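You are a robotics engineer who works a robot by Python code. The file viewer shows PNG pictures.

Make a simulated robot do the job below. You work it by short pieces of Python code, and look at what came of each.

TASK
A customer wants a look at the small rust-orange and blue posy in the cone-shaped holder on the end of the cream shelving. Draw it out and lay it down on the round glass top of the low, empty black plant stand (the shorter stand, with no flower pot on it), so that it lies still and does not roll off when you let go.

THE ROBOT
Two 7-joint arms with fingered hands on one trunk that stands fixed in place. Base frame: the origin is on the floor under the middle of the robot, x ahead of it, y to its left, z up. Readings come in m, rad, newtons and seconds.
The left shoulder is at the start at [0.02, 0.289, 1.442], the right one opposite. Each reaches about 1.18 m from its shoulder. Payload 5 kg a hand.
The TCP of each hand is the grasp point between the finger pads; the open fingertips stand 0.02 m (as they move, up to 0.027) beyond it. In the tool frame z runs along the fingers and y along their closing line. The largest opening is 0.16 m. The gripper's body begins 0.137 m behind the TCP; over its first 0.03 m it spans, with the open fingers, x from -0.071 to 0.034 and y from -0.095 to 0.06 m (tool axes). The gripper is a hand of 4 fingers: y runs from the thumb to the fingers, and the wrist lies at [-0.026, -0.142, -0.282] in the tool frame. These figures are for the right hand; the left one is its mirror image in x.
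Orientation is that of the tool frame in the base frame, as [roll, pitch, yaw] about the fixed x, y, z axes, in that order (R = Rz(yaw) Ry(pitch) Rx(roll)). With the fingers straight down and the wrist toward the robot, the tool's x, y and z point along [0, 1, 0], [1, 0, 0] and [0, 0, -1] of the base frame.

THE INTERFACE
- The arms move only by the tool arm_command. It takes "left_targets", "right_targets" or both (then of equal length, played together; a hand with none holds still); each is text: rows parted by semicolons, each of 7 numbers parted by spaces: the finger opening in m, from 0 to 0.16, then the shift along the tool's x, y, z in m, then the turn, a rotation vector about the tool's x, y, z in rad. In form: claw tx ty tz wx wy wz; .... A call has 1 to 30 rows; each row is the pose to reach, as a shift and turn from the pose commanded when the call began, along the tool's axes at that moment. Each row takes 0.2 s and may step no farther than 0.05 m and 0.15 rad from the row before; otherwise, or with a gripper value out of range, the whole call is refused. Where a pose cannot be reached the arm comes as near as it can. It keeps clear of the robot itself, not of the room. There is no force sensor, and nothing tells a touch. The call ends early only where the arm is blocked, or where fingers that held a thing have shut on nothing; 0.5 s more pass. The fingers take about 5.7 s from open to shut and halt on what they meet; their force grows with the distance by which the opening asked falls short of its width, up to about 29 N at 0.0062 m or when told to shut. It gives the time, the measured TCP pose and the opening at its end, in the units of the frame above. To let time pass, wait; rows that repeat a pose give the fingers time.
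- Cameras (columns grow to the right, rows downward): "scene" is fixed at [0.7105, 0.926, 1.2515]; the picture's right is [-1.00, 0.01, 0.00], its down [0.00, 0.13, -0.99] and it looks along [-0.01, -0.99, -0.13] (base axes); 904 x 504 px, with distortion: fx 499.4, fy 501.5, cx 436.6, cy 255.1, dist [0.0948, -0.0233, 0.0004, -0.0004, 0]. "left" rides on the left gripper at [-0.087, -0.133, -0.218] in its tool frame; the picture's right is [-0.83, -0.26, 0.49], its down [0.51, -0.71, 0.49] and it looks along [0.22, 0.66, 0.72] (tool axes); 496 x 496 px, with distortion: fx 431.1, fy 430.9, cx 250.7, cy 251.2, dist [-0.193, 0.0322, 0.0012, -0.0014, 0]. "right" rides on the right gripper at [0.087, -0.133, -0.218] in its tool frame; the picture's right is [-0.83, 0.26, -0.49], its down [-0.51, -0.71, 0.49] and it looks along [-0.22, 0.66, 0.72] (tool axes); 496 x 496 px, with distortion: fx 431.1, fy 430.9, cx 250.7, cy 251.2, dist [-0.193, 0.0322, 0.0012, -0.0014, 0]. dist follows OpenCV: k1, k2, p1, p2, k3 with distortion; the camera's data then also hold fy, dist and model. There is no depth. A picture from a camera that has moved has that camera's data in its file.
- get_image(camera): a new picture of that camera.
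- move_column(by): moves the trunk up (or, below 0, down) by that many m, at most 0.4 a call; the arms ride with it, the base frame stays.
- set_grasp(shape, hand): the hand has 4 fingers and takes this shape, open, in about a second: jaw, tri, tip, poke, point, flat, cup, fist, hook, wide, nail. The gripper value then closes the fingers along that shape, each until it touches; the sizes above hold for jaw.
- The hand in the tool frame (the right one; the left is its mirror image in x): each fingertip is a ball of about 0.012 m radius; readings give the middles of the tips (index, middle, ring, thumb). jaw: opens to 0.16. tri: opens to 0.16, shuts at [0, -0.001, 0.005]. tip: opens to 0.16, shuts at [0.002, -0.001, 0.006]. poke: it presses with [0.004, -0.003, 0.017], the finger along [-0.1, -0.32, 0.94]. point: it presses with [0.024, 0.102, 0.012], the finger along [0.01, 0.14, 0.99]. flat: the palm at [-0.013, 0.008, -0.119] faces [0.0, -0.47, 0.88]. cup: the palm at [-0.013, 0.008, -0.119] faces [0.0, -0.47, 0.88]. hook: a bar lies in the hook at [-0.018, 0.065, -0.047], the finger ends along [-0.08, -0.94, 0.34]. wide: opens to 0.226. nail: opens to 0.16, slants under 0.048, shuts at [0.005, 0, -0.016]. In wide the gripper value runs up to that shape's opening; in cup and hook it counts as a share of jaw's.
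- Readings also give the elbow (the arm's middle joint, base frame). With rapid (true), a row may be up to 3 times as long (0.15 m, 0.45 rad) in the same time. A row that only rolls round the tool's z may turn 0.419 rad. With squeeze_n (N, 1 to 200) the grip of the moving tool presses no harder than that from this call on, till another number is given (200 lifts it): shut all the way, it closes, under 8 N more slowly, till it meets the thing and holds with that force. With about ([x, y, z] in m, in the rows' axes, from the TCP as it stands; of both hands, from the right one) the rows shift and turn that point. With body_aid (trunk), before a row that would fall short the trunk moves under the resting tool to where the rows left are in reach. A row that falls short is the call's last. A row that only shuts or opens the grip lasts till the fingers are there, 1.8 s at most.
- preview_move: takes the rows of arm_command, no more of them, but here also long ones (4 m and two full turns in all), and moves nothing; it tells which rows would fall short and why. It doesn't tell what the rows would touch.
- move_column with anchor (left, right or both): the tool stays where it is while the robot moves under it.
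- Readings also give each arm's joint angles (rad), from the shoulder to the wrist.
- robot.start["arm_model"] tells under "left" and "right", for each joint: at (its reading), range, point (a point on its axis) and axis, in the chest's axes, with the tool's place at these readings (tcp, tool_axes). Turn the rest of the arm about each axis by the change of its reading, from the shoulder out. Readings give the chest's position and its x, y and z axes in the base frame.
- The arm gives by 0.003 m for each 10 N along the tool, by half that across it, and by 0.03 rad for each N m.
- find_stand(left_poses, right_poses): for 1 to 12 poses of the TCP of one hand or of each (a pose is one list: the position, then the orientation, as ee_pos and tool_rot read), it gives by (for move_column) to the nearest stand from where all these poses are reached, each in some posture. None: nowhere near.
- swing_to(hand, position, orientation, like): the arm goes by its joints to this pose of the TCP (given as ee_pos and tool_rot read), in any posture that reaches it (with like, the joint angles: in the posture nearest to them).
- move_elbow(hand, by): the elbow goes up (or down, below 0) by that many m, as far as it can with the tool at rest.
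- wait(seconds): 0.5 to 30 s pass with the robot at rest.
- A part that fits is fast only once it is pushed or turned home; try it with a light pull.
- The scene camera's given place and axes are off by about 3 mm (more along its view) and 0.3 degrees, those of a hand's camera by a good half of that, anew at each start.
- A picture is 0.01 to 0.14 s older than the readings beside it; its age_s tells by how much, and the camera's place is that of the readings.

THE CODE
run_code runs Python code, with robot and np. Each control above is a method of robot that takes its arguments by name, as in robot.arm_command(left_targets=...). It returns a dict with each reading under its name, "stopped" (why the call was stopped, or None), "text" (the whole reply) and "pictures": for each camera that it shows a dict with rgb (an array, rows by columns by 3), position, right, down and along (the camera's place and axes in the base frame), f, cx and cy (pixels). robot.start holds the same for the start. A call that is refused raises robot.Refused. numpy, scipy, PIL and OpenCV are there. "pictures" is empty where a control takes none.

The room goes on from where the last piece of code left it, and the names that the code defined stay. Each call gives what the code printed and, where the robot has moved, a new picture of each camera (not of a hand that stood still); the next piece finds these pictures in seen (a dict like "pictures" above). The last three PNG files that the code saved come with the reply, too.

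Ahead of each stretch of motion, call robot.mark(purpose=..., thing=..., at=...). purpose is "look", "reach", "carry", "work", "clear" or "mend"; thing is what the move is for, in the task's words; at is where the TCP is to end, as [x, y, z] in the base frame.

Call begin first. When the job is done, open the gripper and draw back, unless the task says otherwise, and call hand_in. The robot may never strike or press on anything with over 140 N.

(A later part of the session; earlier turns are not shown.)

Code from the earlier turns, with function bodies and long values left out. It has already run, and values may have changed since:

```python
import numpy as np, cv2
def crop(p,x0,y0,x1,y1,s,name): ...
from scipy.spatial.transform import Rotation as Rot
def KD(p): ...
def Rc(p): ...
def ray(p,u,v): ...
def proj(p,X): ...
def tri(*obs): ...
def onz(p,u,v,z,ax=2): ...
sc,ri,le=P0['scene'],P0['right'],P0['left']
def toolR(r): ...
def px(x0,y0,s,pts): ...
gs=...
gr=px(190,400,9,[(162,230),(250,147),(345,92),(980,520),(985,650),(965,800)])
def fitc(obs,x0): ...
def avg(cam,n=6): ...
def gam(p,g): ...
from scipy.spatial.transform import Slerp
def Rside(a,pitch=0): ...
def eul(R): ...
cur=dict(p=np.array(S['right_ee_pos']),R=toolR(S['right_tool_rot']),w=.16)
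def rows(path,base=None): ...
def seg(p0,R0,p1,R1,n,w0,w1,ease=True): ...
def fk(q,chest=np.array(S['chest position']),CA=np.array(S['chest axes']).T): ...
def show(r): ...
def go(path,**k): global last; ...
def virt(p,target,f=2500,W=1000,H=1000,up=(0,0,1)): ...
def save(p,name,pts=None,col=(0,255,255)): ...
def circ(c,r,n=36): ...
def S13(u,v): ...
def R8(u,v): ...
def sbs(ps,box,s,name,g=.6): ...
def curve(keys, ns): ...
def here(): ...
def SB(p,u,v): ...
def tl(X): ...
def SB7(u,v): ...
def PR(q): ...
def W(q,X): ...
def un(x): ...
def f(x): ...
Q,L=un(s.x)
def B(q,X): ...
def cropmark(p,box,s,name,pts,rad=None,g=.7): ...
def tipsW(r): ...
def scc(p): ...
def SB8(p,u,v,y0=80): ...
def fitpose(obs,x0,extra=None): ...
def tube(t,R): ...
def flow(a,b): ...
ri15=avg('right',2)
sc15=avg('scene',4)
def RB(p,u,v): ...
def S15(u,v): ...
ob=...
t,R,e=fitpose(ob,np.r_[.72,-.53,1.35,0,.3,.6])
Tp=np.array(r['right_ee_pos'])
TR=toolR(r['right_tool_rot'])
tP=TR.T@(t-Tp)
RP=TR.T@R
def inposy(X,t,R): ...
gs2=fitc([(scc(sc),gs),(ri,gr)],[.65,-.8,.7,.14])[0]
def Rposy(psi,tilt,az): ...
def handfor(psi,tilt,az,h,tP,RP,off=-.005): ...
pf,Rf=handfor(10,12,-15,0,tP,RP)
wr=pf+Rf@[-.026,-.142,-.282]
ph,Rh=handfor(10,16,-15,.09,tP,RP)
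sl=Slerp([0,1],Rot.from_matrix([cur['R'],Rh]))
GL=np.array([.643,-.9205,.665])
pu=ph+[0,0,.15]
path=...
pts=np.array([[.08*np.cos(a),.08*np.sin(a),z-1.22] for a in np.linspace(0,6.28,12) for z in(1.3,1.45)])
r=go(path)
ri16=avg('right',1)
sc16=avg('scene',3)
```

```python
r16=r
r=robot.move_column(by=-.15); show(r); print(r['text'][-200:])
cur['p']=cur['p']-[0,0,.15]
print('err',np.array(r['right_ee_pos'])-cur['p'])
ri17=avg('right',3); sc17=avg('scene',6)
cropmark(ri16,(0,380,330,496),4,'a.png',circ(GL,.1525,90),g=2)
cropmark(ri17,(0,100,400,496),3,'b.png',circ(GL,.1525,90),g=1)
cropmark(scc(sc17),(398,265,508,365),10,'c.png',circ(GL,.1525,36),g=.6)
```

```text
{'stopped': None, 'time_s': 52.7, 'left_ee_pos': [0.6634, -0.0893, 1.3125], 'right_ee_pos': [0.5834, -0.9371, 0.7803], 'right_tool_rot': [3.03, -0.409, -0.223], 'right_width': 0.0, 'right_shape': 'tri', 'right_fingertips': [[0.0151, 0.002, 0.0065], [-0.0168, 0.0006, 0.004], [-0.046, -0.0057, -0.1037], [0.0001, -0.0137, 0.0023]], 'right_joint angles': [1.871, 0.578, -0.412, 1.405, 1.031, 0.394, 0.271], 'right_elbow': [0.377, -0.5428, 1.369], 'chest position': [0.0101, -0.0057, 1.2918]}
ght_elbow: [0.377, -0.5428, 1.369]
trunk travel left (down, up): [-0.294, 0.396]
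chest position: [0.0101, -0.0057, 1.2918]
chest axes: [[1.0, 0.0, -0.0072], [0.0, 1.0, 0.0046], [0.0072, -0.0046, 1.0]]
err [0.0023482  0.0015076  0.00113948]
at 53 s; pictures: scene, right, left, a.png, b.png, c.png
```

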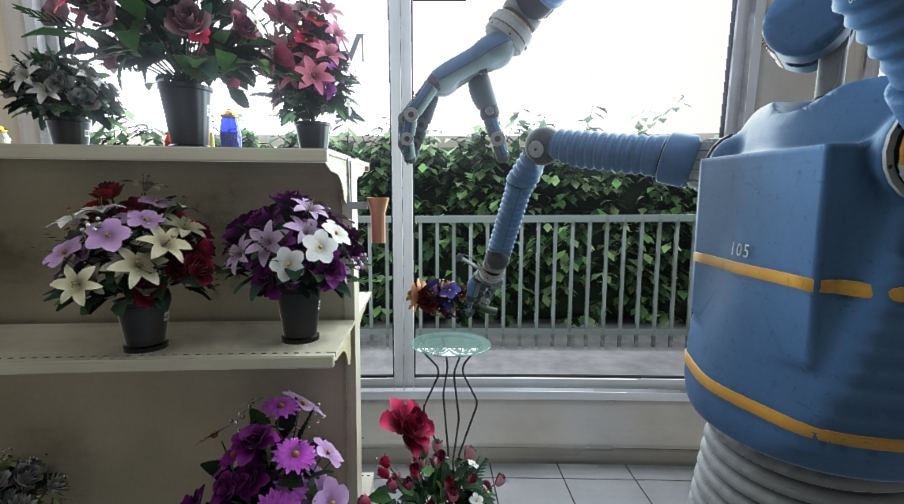

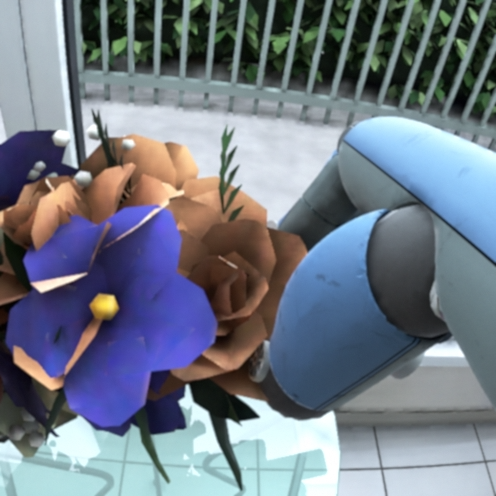

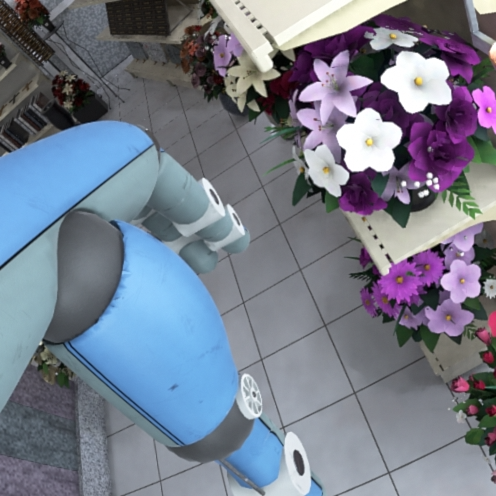

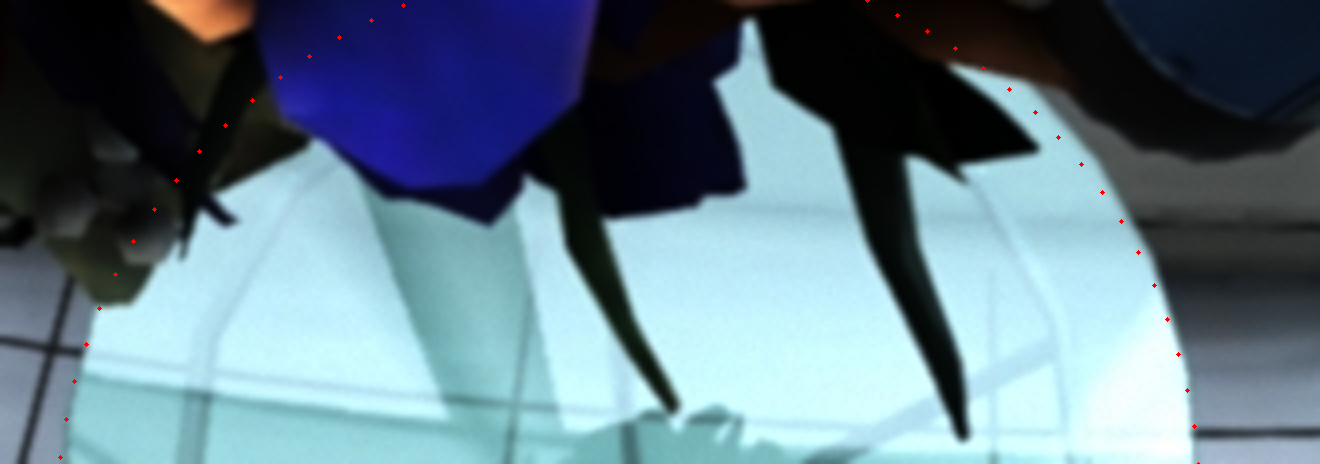

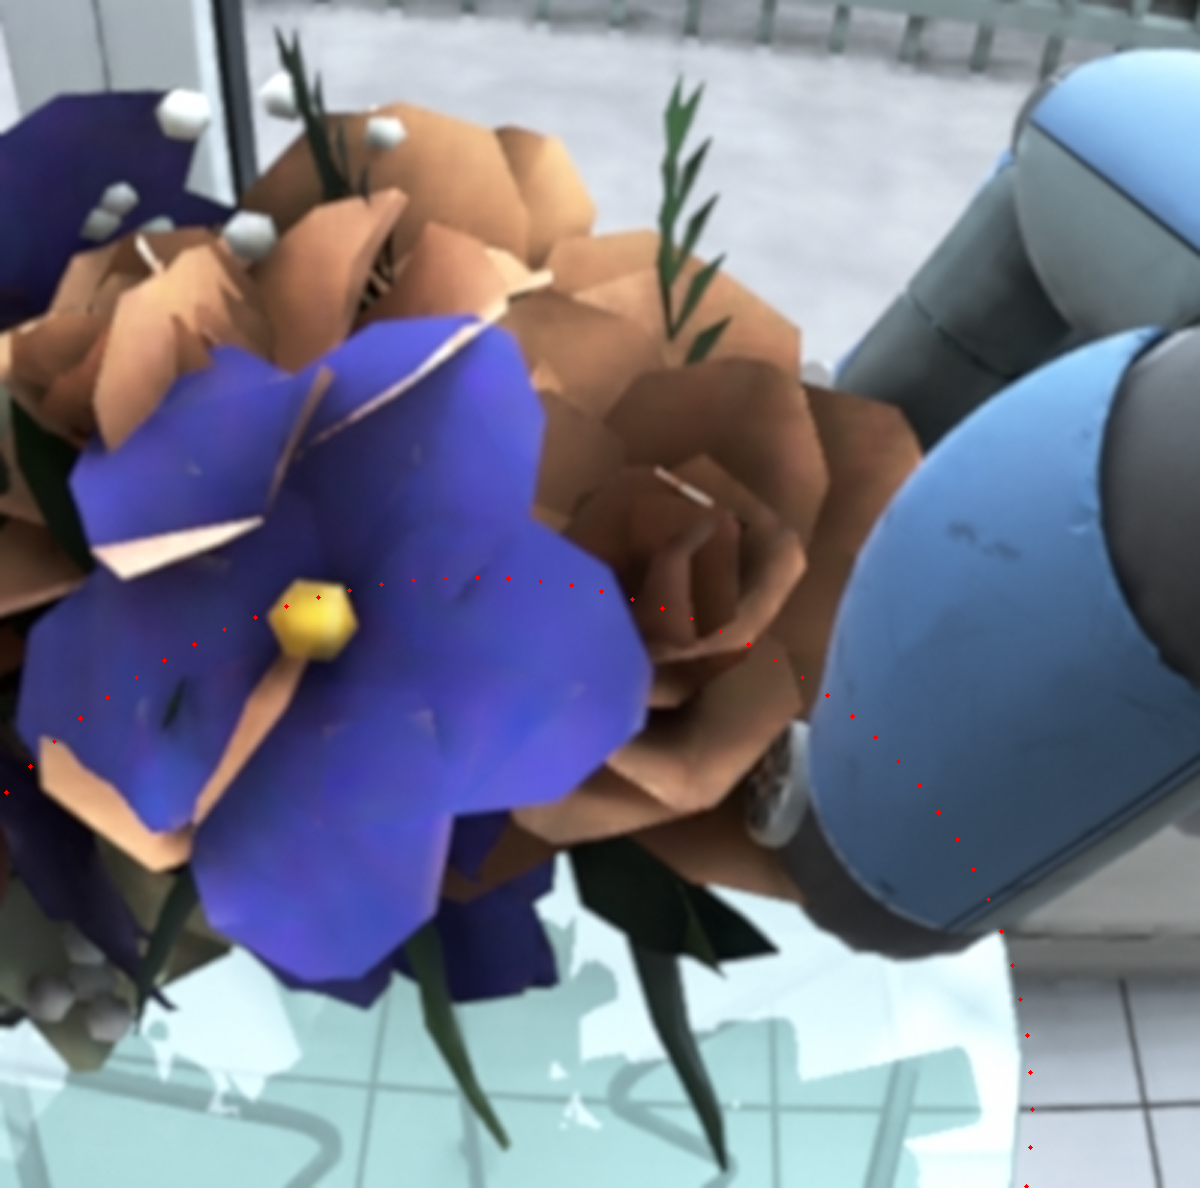

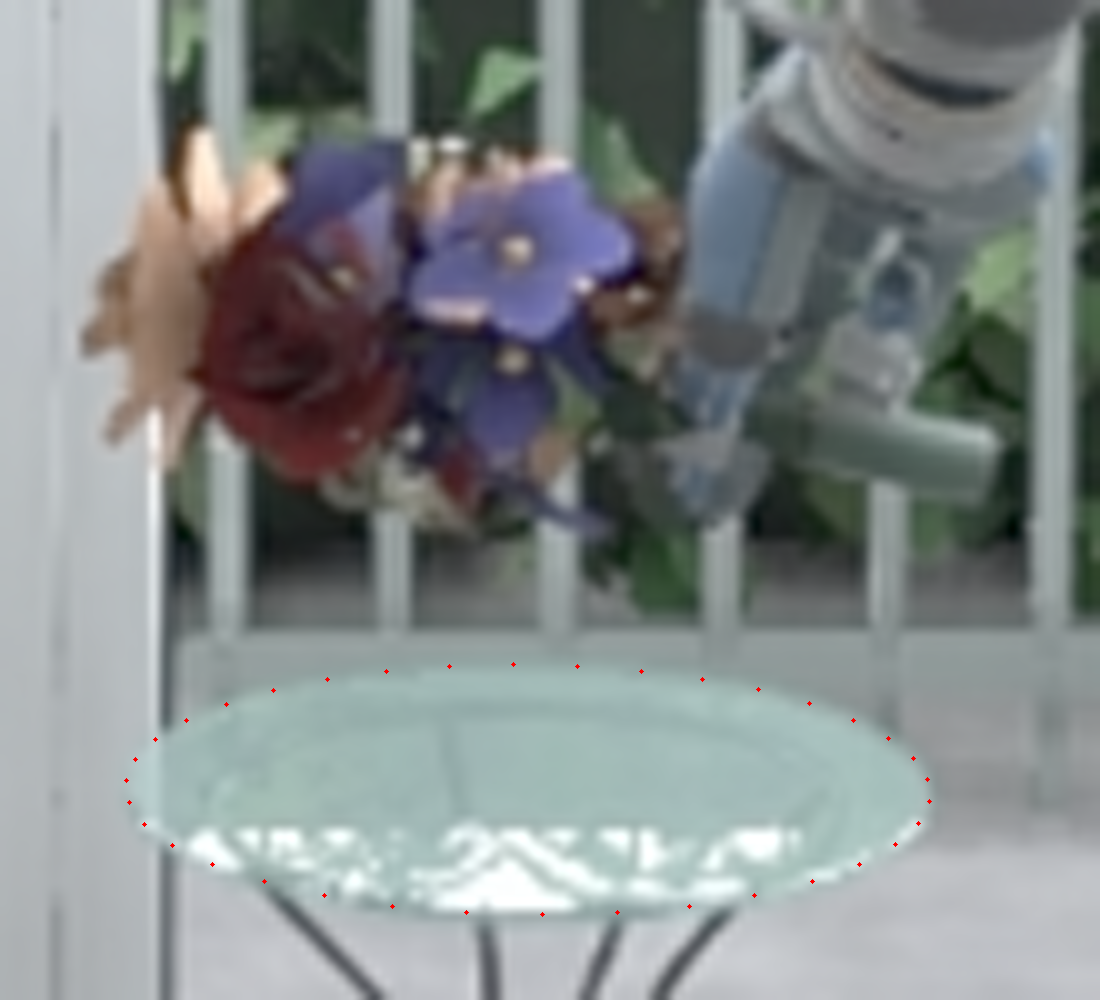

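```python
def ric(p):
    q=dict(p); q['cx']=p['cx']-2.5; q['cy']=p['cy']-3.0; return q
def R17(u,v): return (ric(ri17),u/3-.5,100+v/3-.5)
def S17(u,v): return (scc(sc17),398+u/10-.5,265+v/10-.5)
ob=[('E1',R17(313,620)),('W3',R17(183,113)),('W2',R17(284,95)),('W4',R17(250,235)),('E1',S17(516,250)),('E2',S17(513,360)),('E3',S17(343,277)),('BT',S17(990,466))]
t,R,e=fitpose(ob,np.r_[.58,-.93,.81,Rot.from_matrix(Rposy(10,16,-15)).as_rotvec()]); print(t,R.round(3),e)
Tp=np.array(r['right_ee_pos']);TR=toolR(r['right_tool_rot'])
tP=TR.T@(t-Tp); RP=TR.T@R; print(tP.round(4),RP.round(3))
print('tilt',np.degrees(np.arcsin(R[2,2])),'psi',np.degrees(np.arctan2(R[1,2],R[0,2])),'az',np.degrees(np.arctan2(-R[2,1],-R[2,0])))
for n,a,b in[('blue3 low',(557,983),(608,530)),('blue3',(450,1000),(540,510)),('red',(370,1005),(475,500)),('cream',(85,1068),(335,505)),('cream2',(230,945),(470,530)),('leaf',(775,950),(700,450)),('long leaf',(725,1170),(640,510)),('ball',(110,1015),(410,437))]:
    X,e=tri(R17(*a),S17(*b)); print(n,X,e,inposy(X,t,R))
print(tipsW(r))
g16=px(0,380,4,[(1040,85),(1100,160),(1150,260),(1180,345),(1193,440),(95,315),(68,440)]); g17=px(0,100,3,[(1003,935),(1020,1060),(1013,1180)])
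print(fitc([(scc(sc),gs),(ric(ri),gr),(ric(ri16),g16),(ric(ri17),g17)],[.65,-.9,.67,.15]))
cropmark(scc(sc17),(398,265,508,335),11,'c.png',tipsW(r)[[0,1,3]],.012,g=.5)
```

```text
[ 0.57313077 -0.92658135  0.80791703] [[ 0.163 -0.225  0.961]
 [ 0.394  0.907  0.146]
 [-0.905  0.355  0.236]] 0.0014739304068951964
[-0.0003 -0.0046 -0.0309] [[-0.294 -0.244  0.924]
 [-0.513 -0.775 -0.368]
 [ 0.806 -0.583  0.103]]
tilt 13.665348593582083 psi 8.628234176488313 az -21.41270163189551
blue3 low [ 0.6157 -0.8831  0.7717] [0.0014, 0.0014] [0.057 0.017 1.259]
blue3 [ 0.6376 -0.8749  0.781 ] [0.0024, 0.0024] [0.055 0.023 1.283]
red [ 0.6562 -0.8724  0.7842] [0.0079, 0.0079] [0.056 0.022 1.302]
cream [ 0.7054 -0.8572  0.7837] [0.011, 0.011] [0.071 0.025 1.351]
cream2 [ 0.671  -0.8829  0.7736] [0.0058, 0.0058] [0.064 0.005 1.312]
leaf [ 0.5813 -0.8773  0.8032] [0.0005, 0.0005] [0.025 0.041 1.234]
long leaf [ 0.5968 -0.8449  0.79  ] [0.008, 0.008] [0.052 0.062 1.25 ]
ball [ 0.6852 -0.8549  0.8125] [0.0032, 0.0032] [0.042 0.041 1.339]
[[ 0.5987 -0.9434  0.7806]
 [ 0.5697 -0.9351  0.77  ]
 [ 0.5063 -0.902   0.856 ]
 [ 0.5879 -0.9244  0.7768]]
(array([ 0.6414, -0.9323,  0.6608,  0.1531]), array([ 0.0018,  0.0001,  0.001 ,  0.0005, -0.0036, -0.    , -0.0023,
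        0.0009, -0.0021, -0.0026,  0.    ,  0.0011,  0.0011,  0.0008,
        0.0016,  0.0032,  0.0006,  0.0008, -0.0005, -0.0005, -0.0011,
        0.0003,  0.0008, -0.002 , -0.0006, -0.0005, -0.0004,  0.0014]))
at 53 s; pictures: c.png
```

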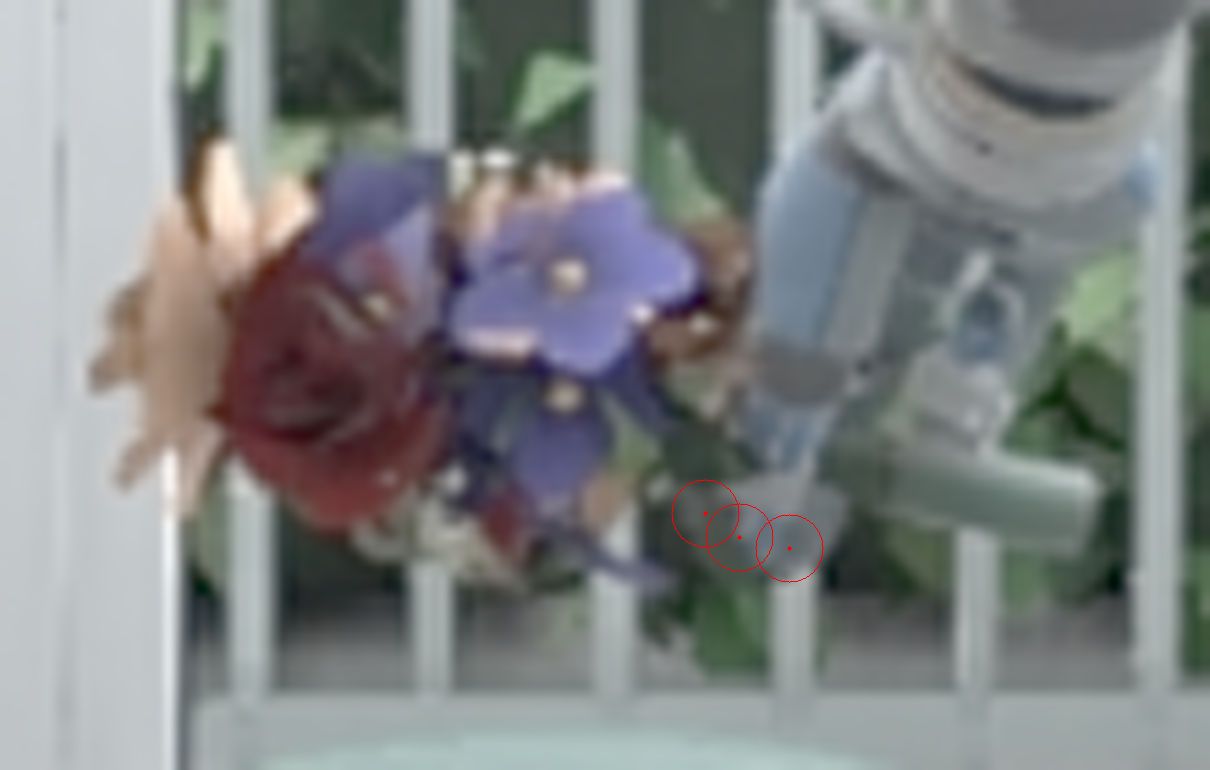

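```python
GL=np.array([.642,-.927,.663])
pf,Rf=handfor(9,11,-18,0,tP,RP,off=-.003)
pf[1]+=.004
low=(pf+np.array(r['right_fingertips'])@Rf.T)[:,2].min()-.012
pf[2]+=GL[2]+.004-low
print(pf,Rf.round(3),low)
pc=pf-[.002,.001,.001]
robot.mark(purpose='carry',thing='rust-orange and blue posy',at=pf.round(3).tolist())
r=go(curve([here(),(0,pc+[0,0,.018],Rf),(0,pc,Rf)],[6,5]))
print(tipsW(r))
ri18=avg('right',2); sc18=avg('scene',5)
sbs([ri17,ri18],(0,80,400,496),1.7,'a.png',1)
cropmark(scc(sc18),(398,280,508,365),11,'b.png',tipsW(r)[[0,1,3]],.012,g=.6)
```

```text
[ 0.58730301 -0.94547022  0.68886532] [[ 0.908 -0.264  0.326]
 [-0.184 -0.949 -0.257]
 [ 0.377  0.174 -0.91 ]] 0.6691436687208
{'stopped': None, 'time_s': 56.3, 'left_ee_pos': [0.6629, -0.0902, 1.3119], 'right_ee_pos': [0.5874, -0.9446, 0.6883], 'right_tool_rot': [2.96, -0.388, -0.201], 'right_width': 0.0, 'right_shape': 'tri', 'right_fingertips': [[0.0151, 0.0014, 0.005], [-0.0159, 0.0001, 0.0037], [-0.046, -0.0057, -0.1037], [0.0001, -0.0137, 0.0023]], 'right_joint angles': [1.59, 0.543, -0.332, 1.187, 1.192, 0.419, 0.218], 'right_elbow': [0.3974, -0.5301, 1.2658], "right joints allow a turn about the tool's z of": [1.047, -2.443], 'chest position': [0.0105, -0.0058, 1.2917]}
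err [0.0021 0.0019 0.0004] [0.006 0.001 0.002]
[[ 0.6024 -0.95    0.6897]
 [ 0.5742 -0.9427  0.6789]
 [ 0.5131 -0.9046  0.7644]
 [ 0.5919 -0.9322  0.684 ]]
at 56 s; pictures: scene, right, a.png, b.png
```

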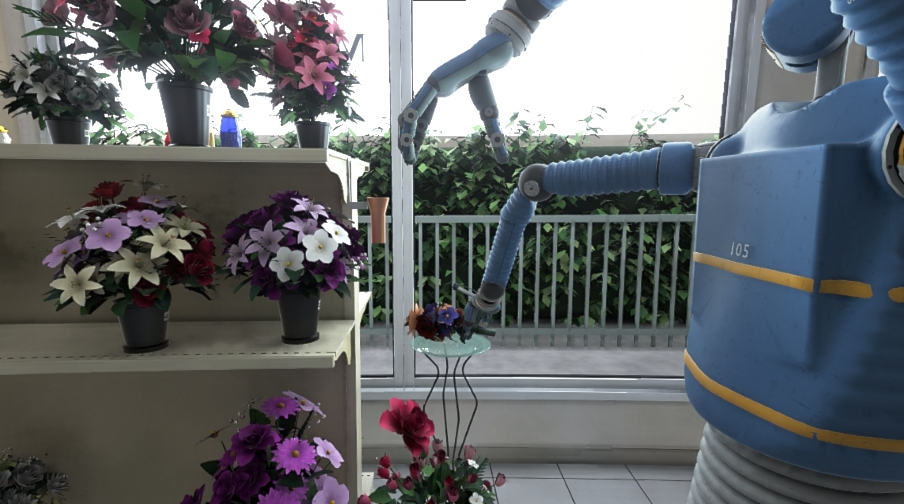

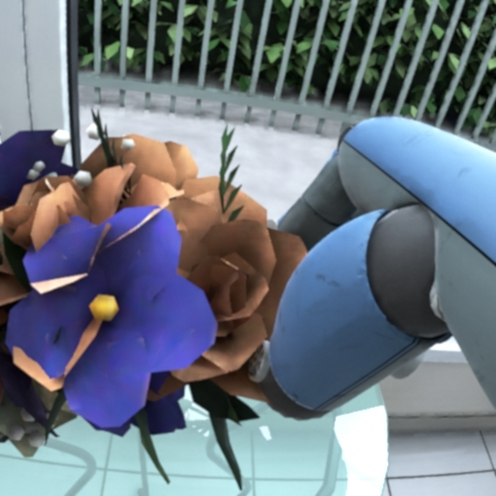

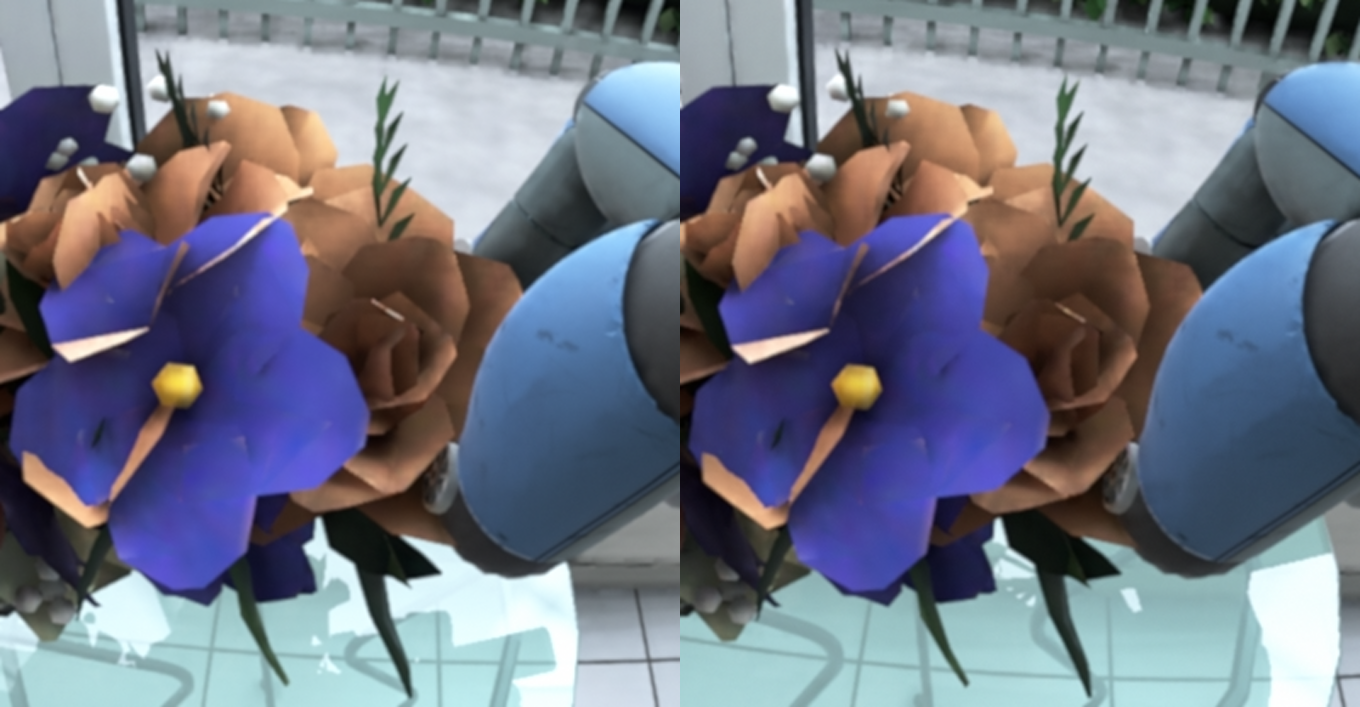

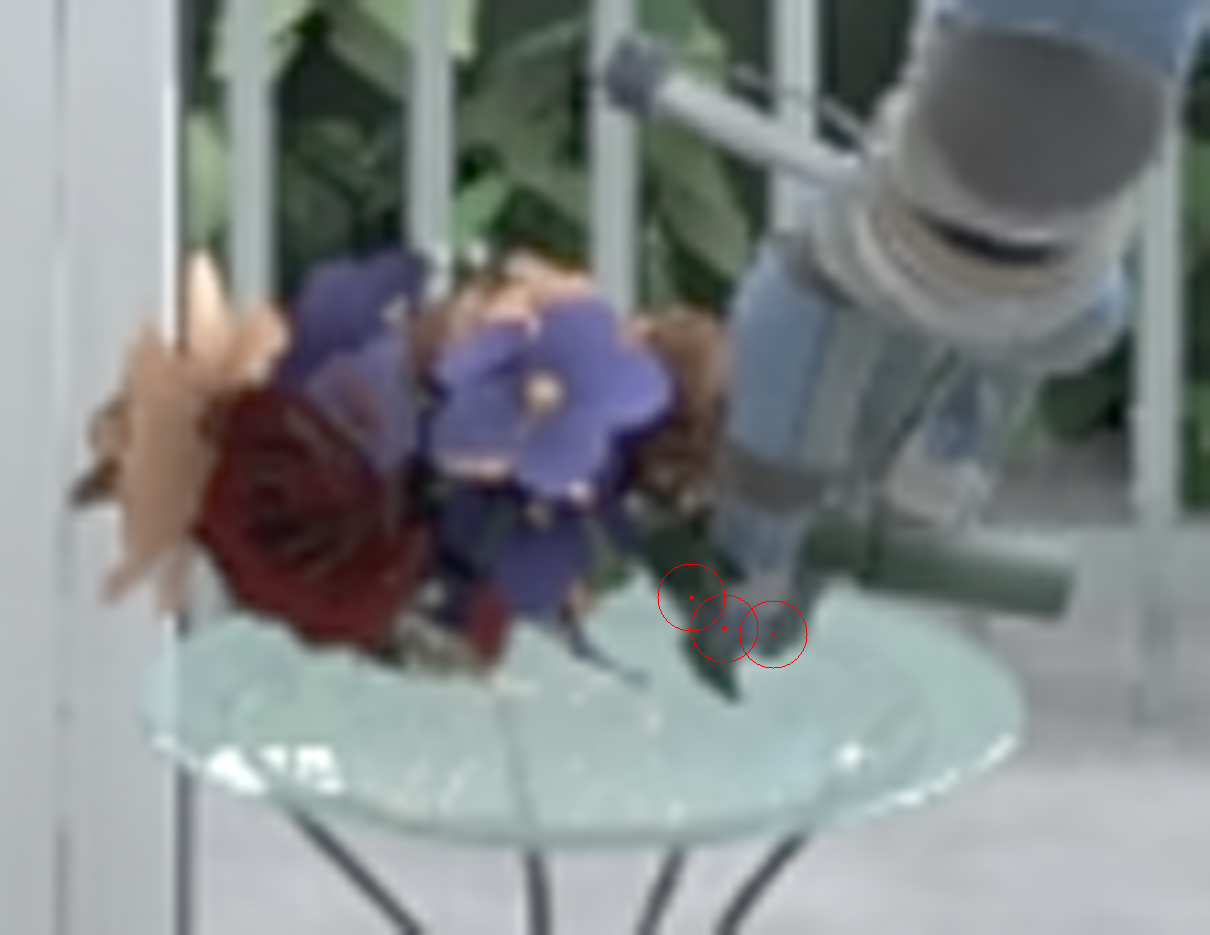

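```python
cropmark(ric(ri18),(320,370,420,496),8,'a.png',circ(GL,.153,180),g=1.5)
g18=px(-400,80,1.7,[(1324,522),(1333,560),(1338,600),(1339,660),(1331,704)])
def scc2(p):
    q=dict(p); q['cx']=p['cx']-1.3; q['cy']=p['cy']-1.6; return q
for s_,r_ in[(scc,ric),(scc2,ric),(scc2,lambda p:p)]:
    print(fitc([(s_(sc),gs),(r_(ri),gr),(r_(ri16),g16),(r_(ri17),g17),(r_(ri18),g18)],[.65,-.9,.67,.15]))
print(fitc([(ric(ri),gr),(ric(ri16),g16),(ric(ri17),g17),(ric(ri18),g18)],[.65,-.9,.67,.15]))
```

```text
(array([ 0.6418, -0.9326,  0.6606,  0.153 ]), array([ 0.0016,  0.0005,  0.0013,  0.0005, -0.0036,  0.0004, -0.0022,
        0.0014, -0.0022, -0.0023,  0.0004,  0.001 ,  0.0014,  0.0011,
        0.0017,  0.003 ,  0.0005,  0.0007, -0.0003, -0.0002, -0.0007,
        0.0007,  0.0013, -0.0021, -0.0007, -0.    ,  0.0001,  0.002 ,
       -0.0022, -0.002 , -0.0016,  0.    ,  0.0005]))
(array([ 0.6415, -0.9335,  0.658 ,  0.1535]), array([ 0.0015, -0.    ,  0.0004, -0.0004, -0.004 , -0.0003, -0.0029,
        0.0005, -0.0028, -0.0031, -0.0003,  0.0007,  0.0013,  0.0012,
        0.0021,  0.0038,  0.0011,  0.001 , -0.0003, -0.0003, -0.0008,
        0.0007,  0.0013, -0.0014,  0.0001,  0.0003,  0.0003,  0.0022,
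       -0.0014, -0.0013, -0.0009,  0.0006,  0.001 ]))
(array([ 0.6433, -0.9255,  0.6605,  0.153 ]), array([-0.0002,  0.0012,  0.0004, -0.0009, -0.0052,  0.0008, -0.0037,
        0.0013, -0.0042, -0.0025,  0.0008, -0.001 ,  0.004 ,  0.0043,
        0.0054,  0.0024, -0.0012, -0.002 ,  0.0063,  0.0045,  0.0017,
        0.0013,  0.0001,  0.0008, -0.0003,  0.0011, -0.0012, -0.0013,
       -0.0014, -0.0023, -0.0029, -0.0027, -0.0032]))
(array([ 0.6419, -0.9345,  0.6554,  0.155 ]), array([-0.0001, -0.    ,  0.001 ,  0.0031,  0.0003,  0.0002, -0.0009,
       -0.0009, -0.0014,  0.0001,  0.0008, -0.0024, -0.0009,  0.0001,
        0.0001,  0.0019, -0.001 , -0.001 , -0.0007,  0.0007,  0.0011]))
at 56 s; pictures: a.png
```

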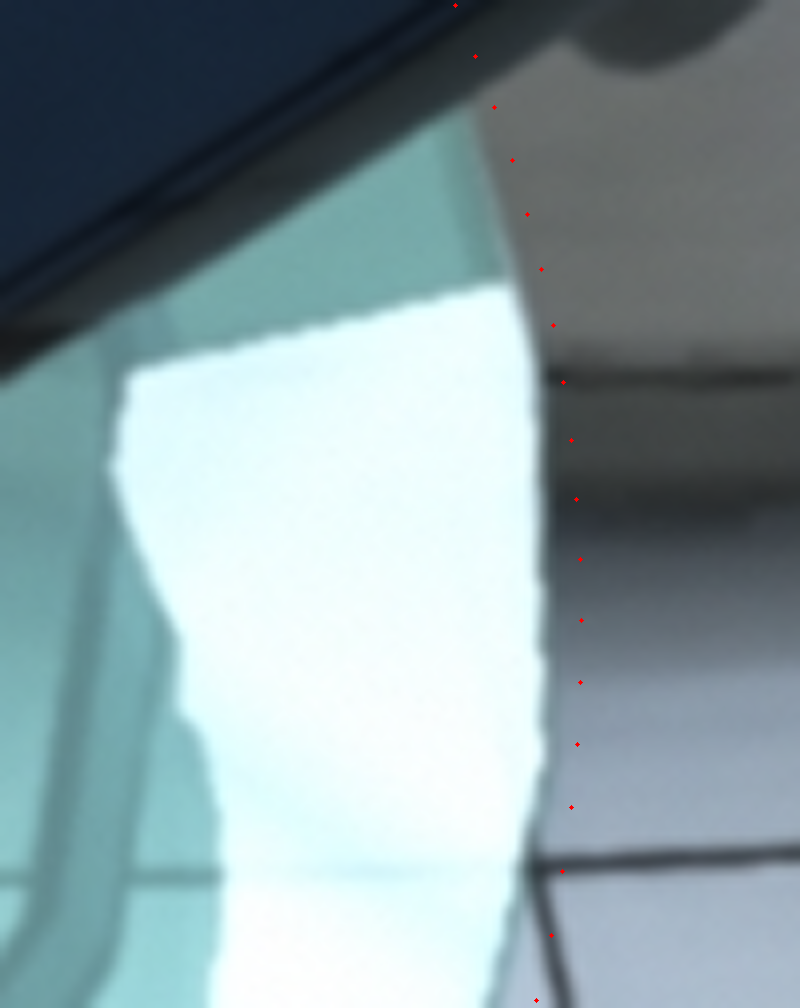

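```python
GL=np.array([.642,-.932,.659])
r=go(seg(cur['p'],Rf,cur['p']+[-.001,-.003,-.0065],Rf,2,0,0))
print(tipsW(r))
ri19=avg('right',2); sc19=avg('scene',5)
sbs([ri18,ri19],(0,80,400,496),1.7,'a.png',1)
```

```text
{'stopped': None, 'time_s': 57.4, 'left_ee_pos': [0.6629, -0.0902, 1.3118], 'right_ee_pos': [0.5878, -0.947, 0.685], 'right_tool_rot': [2.955, -0.386, -0.199], 'right_width': 0.0, 'right_shape': 'tri', 'right_fingertips': [[0.0151, 0.0014, 0.005], [-0.0161, -0.0004, 0.0033], [-0.046, -0.0057, -0.1037], [0.0005, -0.0138, 0.003]], 'right_joint angles': [1.573, 0.546, -0.328, 1.164, 1.206, 0.414, 0.206], 'right_elbow': [0.3952, -0.5327, 1.2604], "right joints allow a turn about the tool's z of": [1.047, -2.269], 'chest position': [0.008, -0.0051, 1.2916]}
err [0.0035 0.0025 0.0036] [ 0.002 -0.    -0.   ]
[[ 0.6028 -0.9524  0.6864]
 [ 0.5744 -0.9445  0.6759]
 [ 0.5137 -0.9067  0.7611]
 [ 0.5929 -0.9348  0.6801]]
at 57 s; pictures: scene, right, a.png
```

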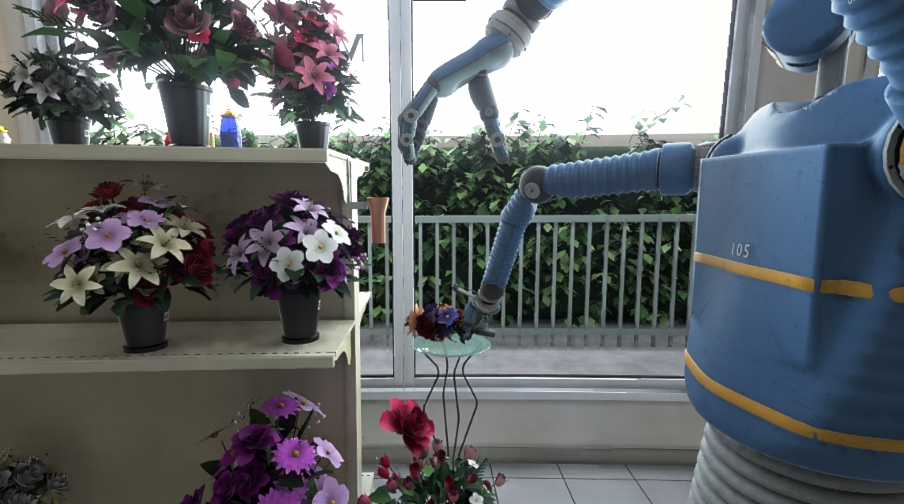

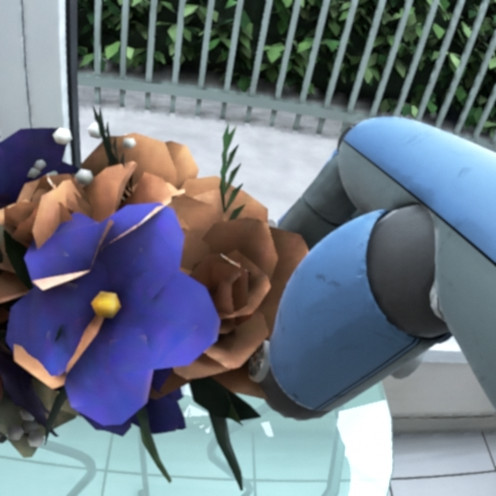

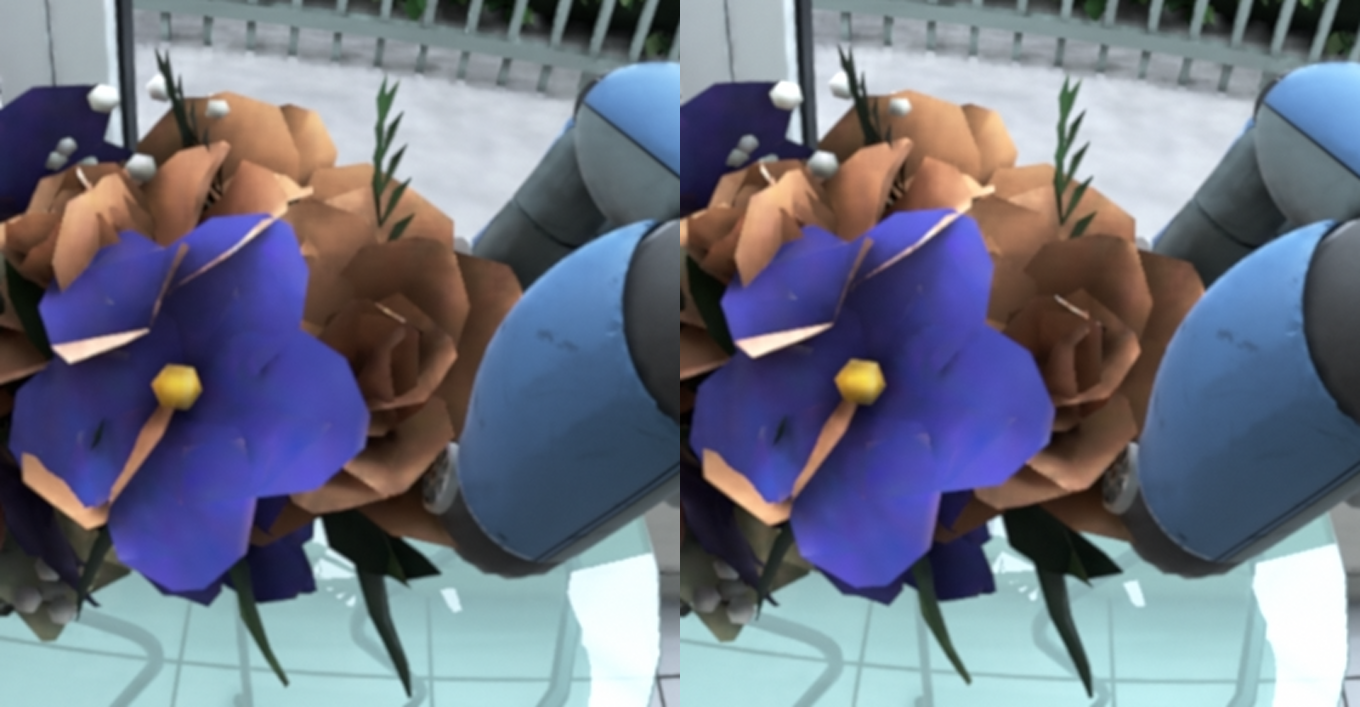

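```python
sh=Rf@np.array([-.004,.008,0]); sh[2]=.0075
pr=cur['p']+sh
robot.mark(purpose='clear',thing='rust-orange and blue posy',at=(pr-Rf[:,2]*.16).round(3).tolist())
p0=cur['p'].copy()
path=[(.005*(i+1),p0+np.array([sh[0]*(i+1)/10,sh[1]*(i+1)/10,min(.005,.002*(i+1))+.0025*(i+1)/10]),Rf) for i in range(10)]
r=go(path)
print(tipsW(r))
ri20=avg('right',1); sc20=avg('scene',5); ri20b=avg('right',1)
sbs([ri20,ri20b],(0,80,400,496),1.7,'a.png',1)
cropmark(scc(sc20),(398,280,508,365),11,'b.png',tipsW(r)[[0,1,3]],.012,g=.6)
```

```text
{'stopped': None, 'time_s': 61.0, 'left_ee_pos': [0.6629, -0.0902, 1.3119], 'right_ee_pos': [0.5807, -0.9551, 0.6896], 'right_tool_rot': [2.958, -0.388, -0.2], 'right_width': 0.0532, 'right_shape': 'tri', 'right_fingertips': [[0.0155, 0.0372, 0.006], [-0.0147, 0.0366, 0.0055], [-0.0452, -0.01, -0.0876], [-0.0008, -0.0414, 0.0042]], 'right_joint angles': [1.585, 0.56, -0.333, 1.176, 1.168, 0.414, 0.234], 'right_elbow': [0.3923, -0.5364, 1.2667], "right joints allow a turn about the tool's z of": [1.047, -2.269], 'chest position': [0.0081, -0.0055, 1.2916]}
err [0.0021 0.0012 0.0007] [0.005 0.002 0.001]
[[ 0.5869 -0.9948  0.6963]
 [ 0.5595 -0.9886  0.6852]
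 [ 0.5136 -0.9151  0.7505]
 [ 0.5922 -0.9167  0.6785]]
at 61 s; pictures: scene, right, a.png, b.png
```

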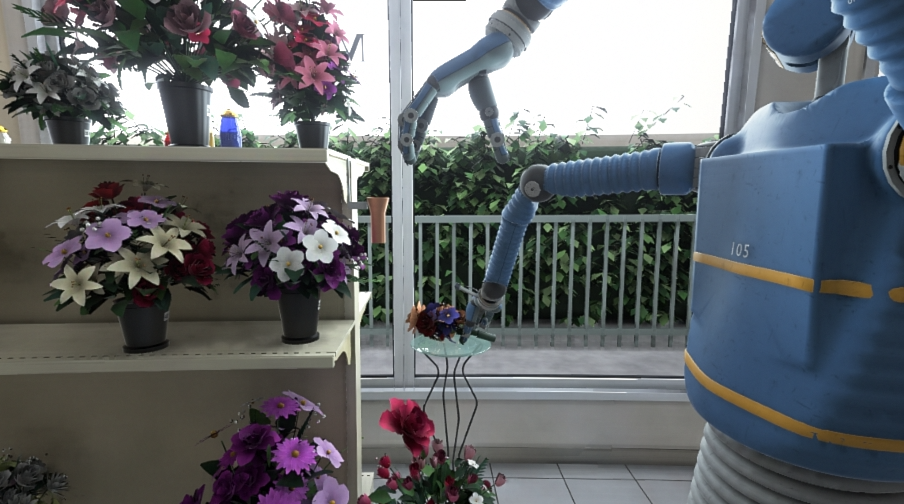

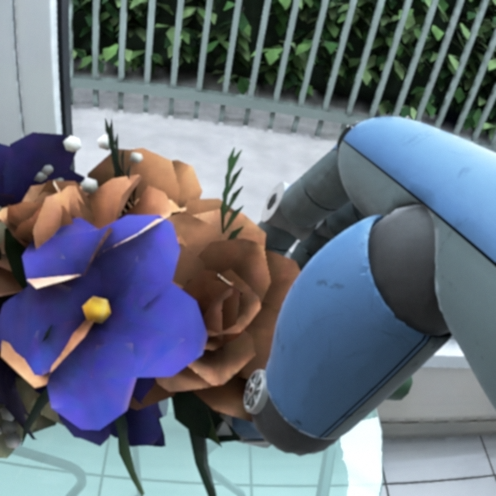

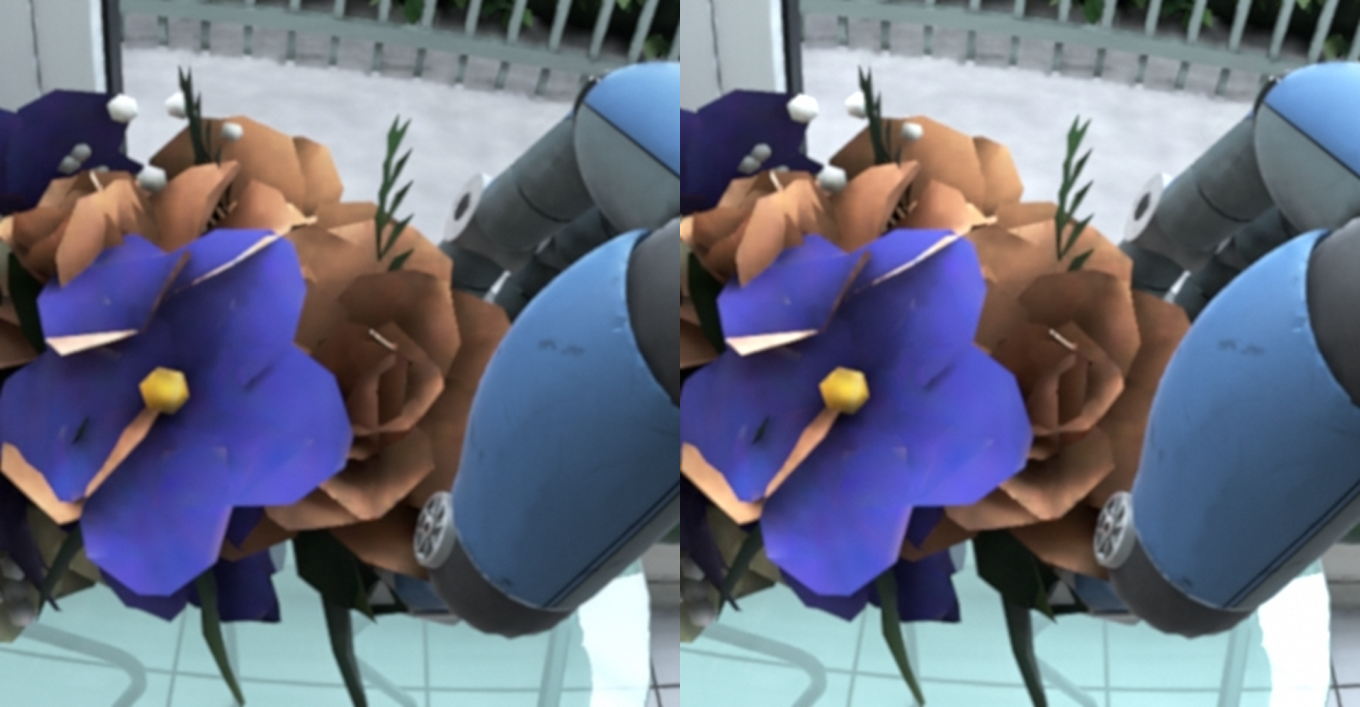

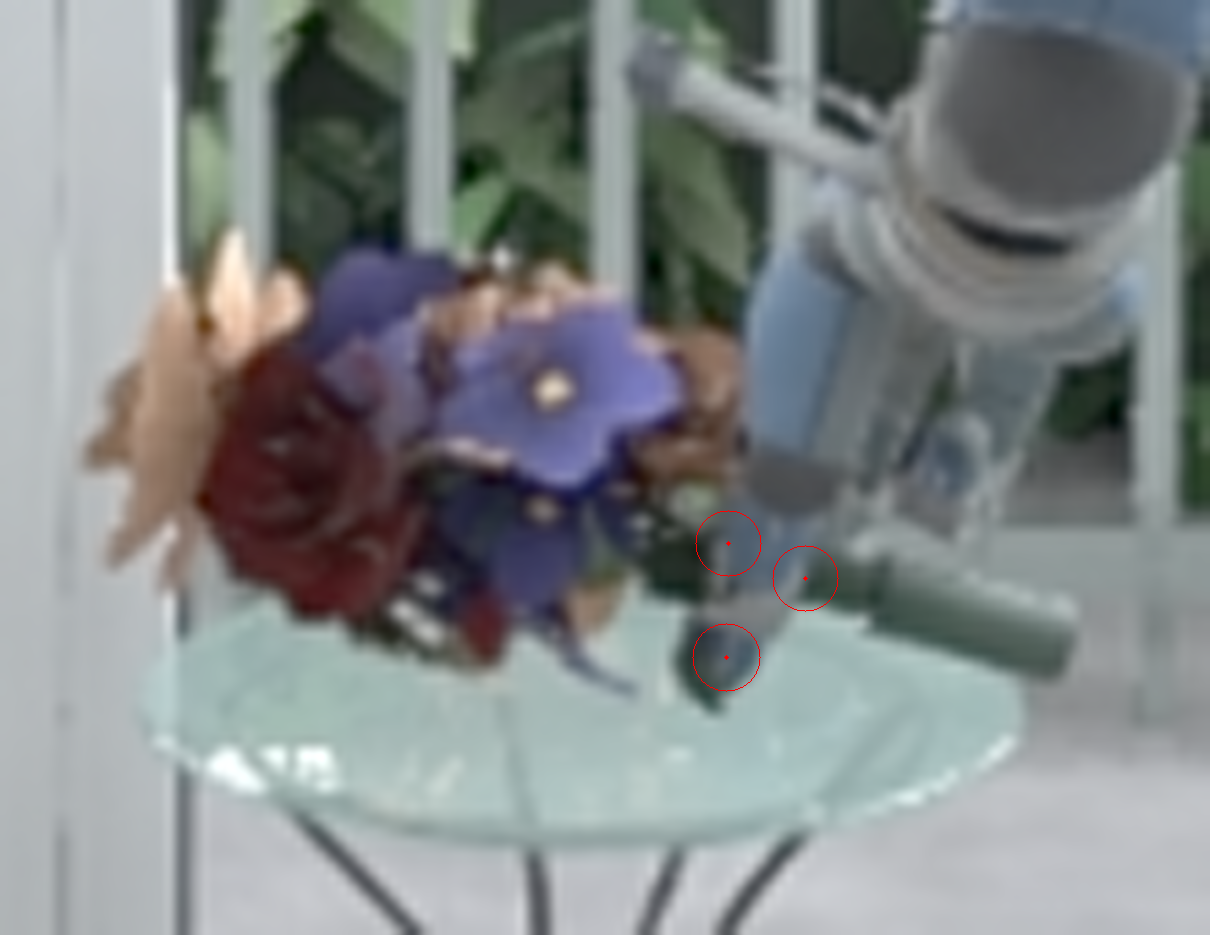

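```python
def R20(u,v): return (ric(ri20),u/1.7-.5,80+v/1.7-.5)
def S20(u,v): return (scc(sc20),398+u/11-.5,280+v/11-.5)
ob=[('E1',R20(164,390)),('W3',R20(122,107)),('W2',R20(177,104)),('W4',R20(151,177)),('E1',S20(552,388)),('E2',S20(541,509)),('BT',S20(1067,641))]
t,R,e=fitpose(ob,np.r_[.58,-.93,.71,Rot.from_matrix(Rposy(10,16,-15)).as_rotvec()]); print(t,e)
print('tilt',np.degrees(np.arcsin(R[2,2])),'psi',np.degrees(np.arctan2(R[1,2],R[0,2])),'az',np.degrees(np.arctan2(-R[2,1],-R[2,0])))
GL=np.array([.642,-.927,.664])
for z in(1.108,1.13,1.18,1.22,1.26,1.33,1.455):
    X=t+R[:,2]*(z-1.22); print(z,(X-GL).round(3),np.linalg.norm((X-GL)[:2]).round(3))
Tp=np.array(r['right_ee_pos']);TR=toolR(r['right_tool_rot'])
print(TR.T@(t-Tp),TR.T@R[:,2])
sbs([sc20],(455,315,505,355),22,'a.png',.7)
crop(gam(ri20,.7),330,340,450,460,8,'b.png')
```

```text
[ 0.57814853 -0.93591493  0.70658343] 0.0006926489701427618
tilt 16.146675148790607 psi 5.074517683024467 az -20.961827848679608
1.108 [-0.171 -0.018  0.011] 0.172
1.13 [-0.15  -0.017  0.018] 0.151
1.18 [-0.102 -0.012  0.031] 0.103
1.22 [-0.064 -0.009  0.043] 0.064
1.26 [-0.026 -0.006  0.054] 0.026
1.33 [0.041 0.    0.073] 0.041
1.455 [0.161 0.011 0.108] 0.161
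[ 0.00058258 -0.01468222 -0.0211449 ] [ 0.95760331 -0.28536533  0.03952889]
at 61 s; pictures: a.png, b.png
```

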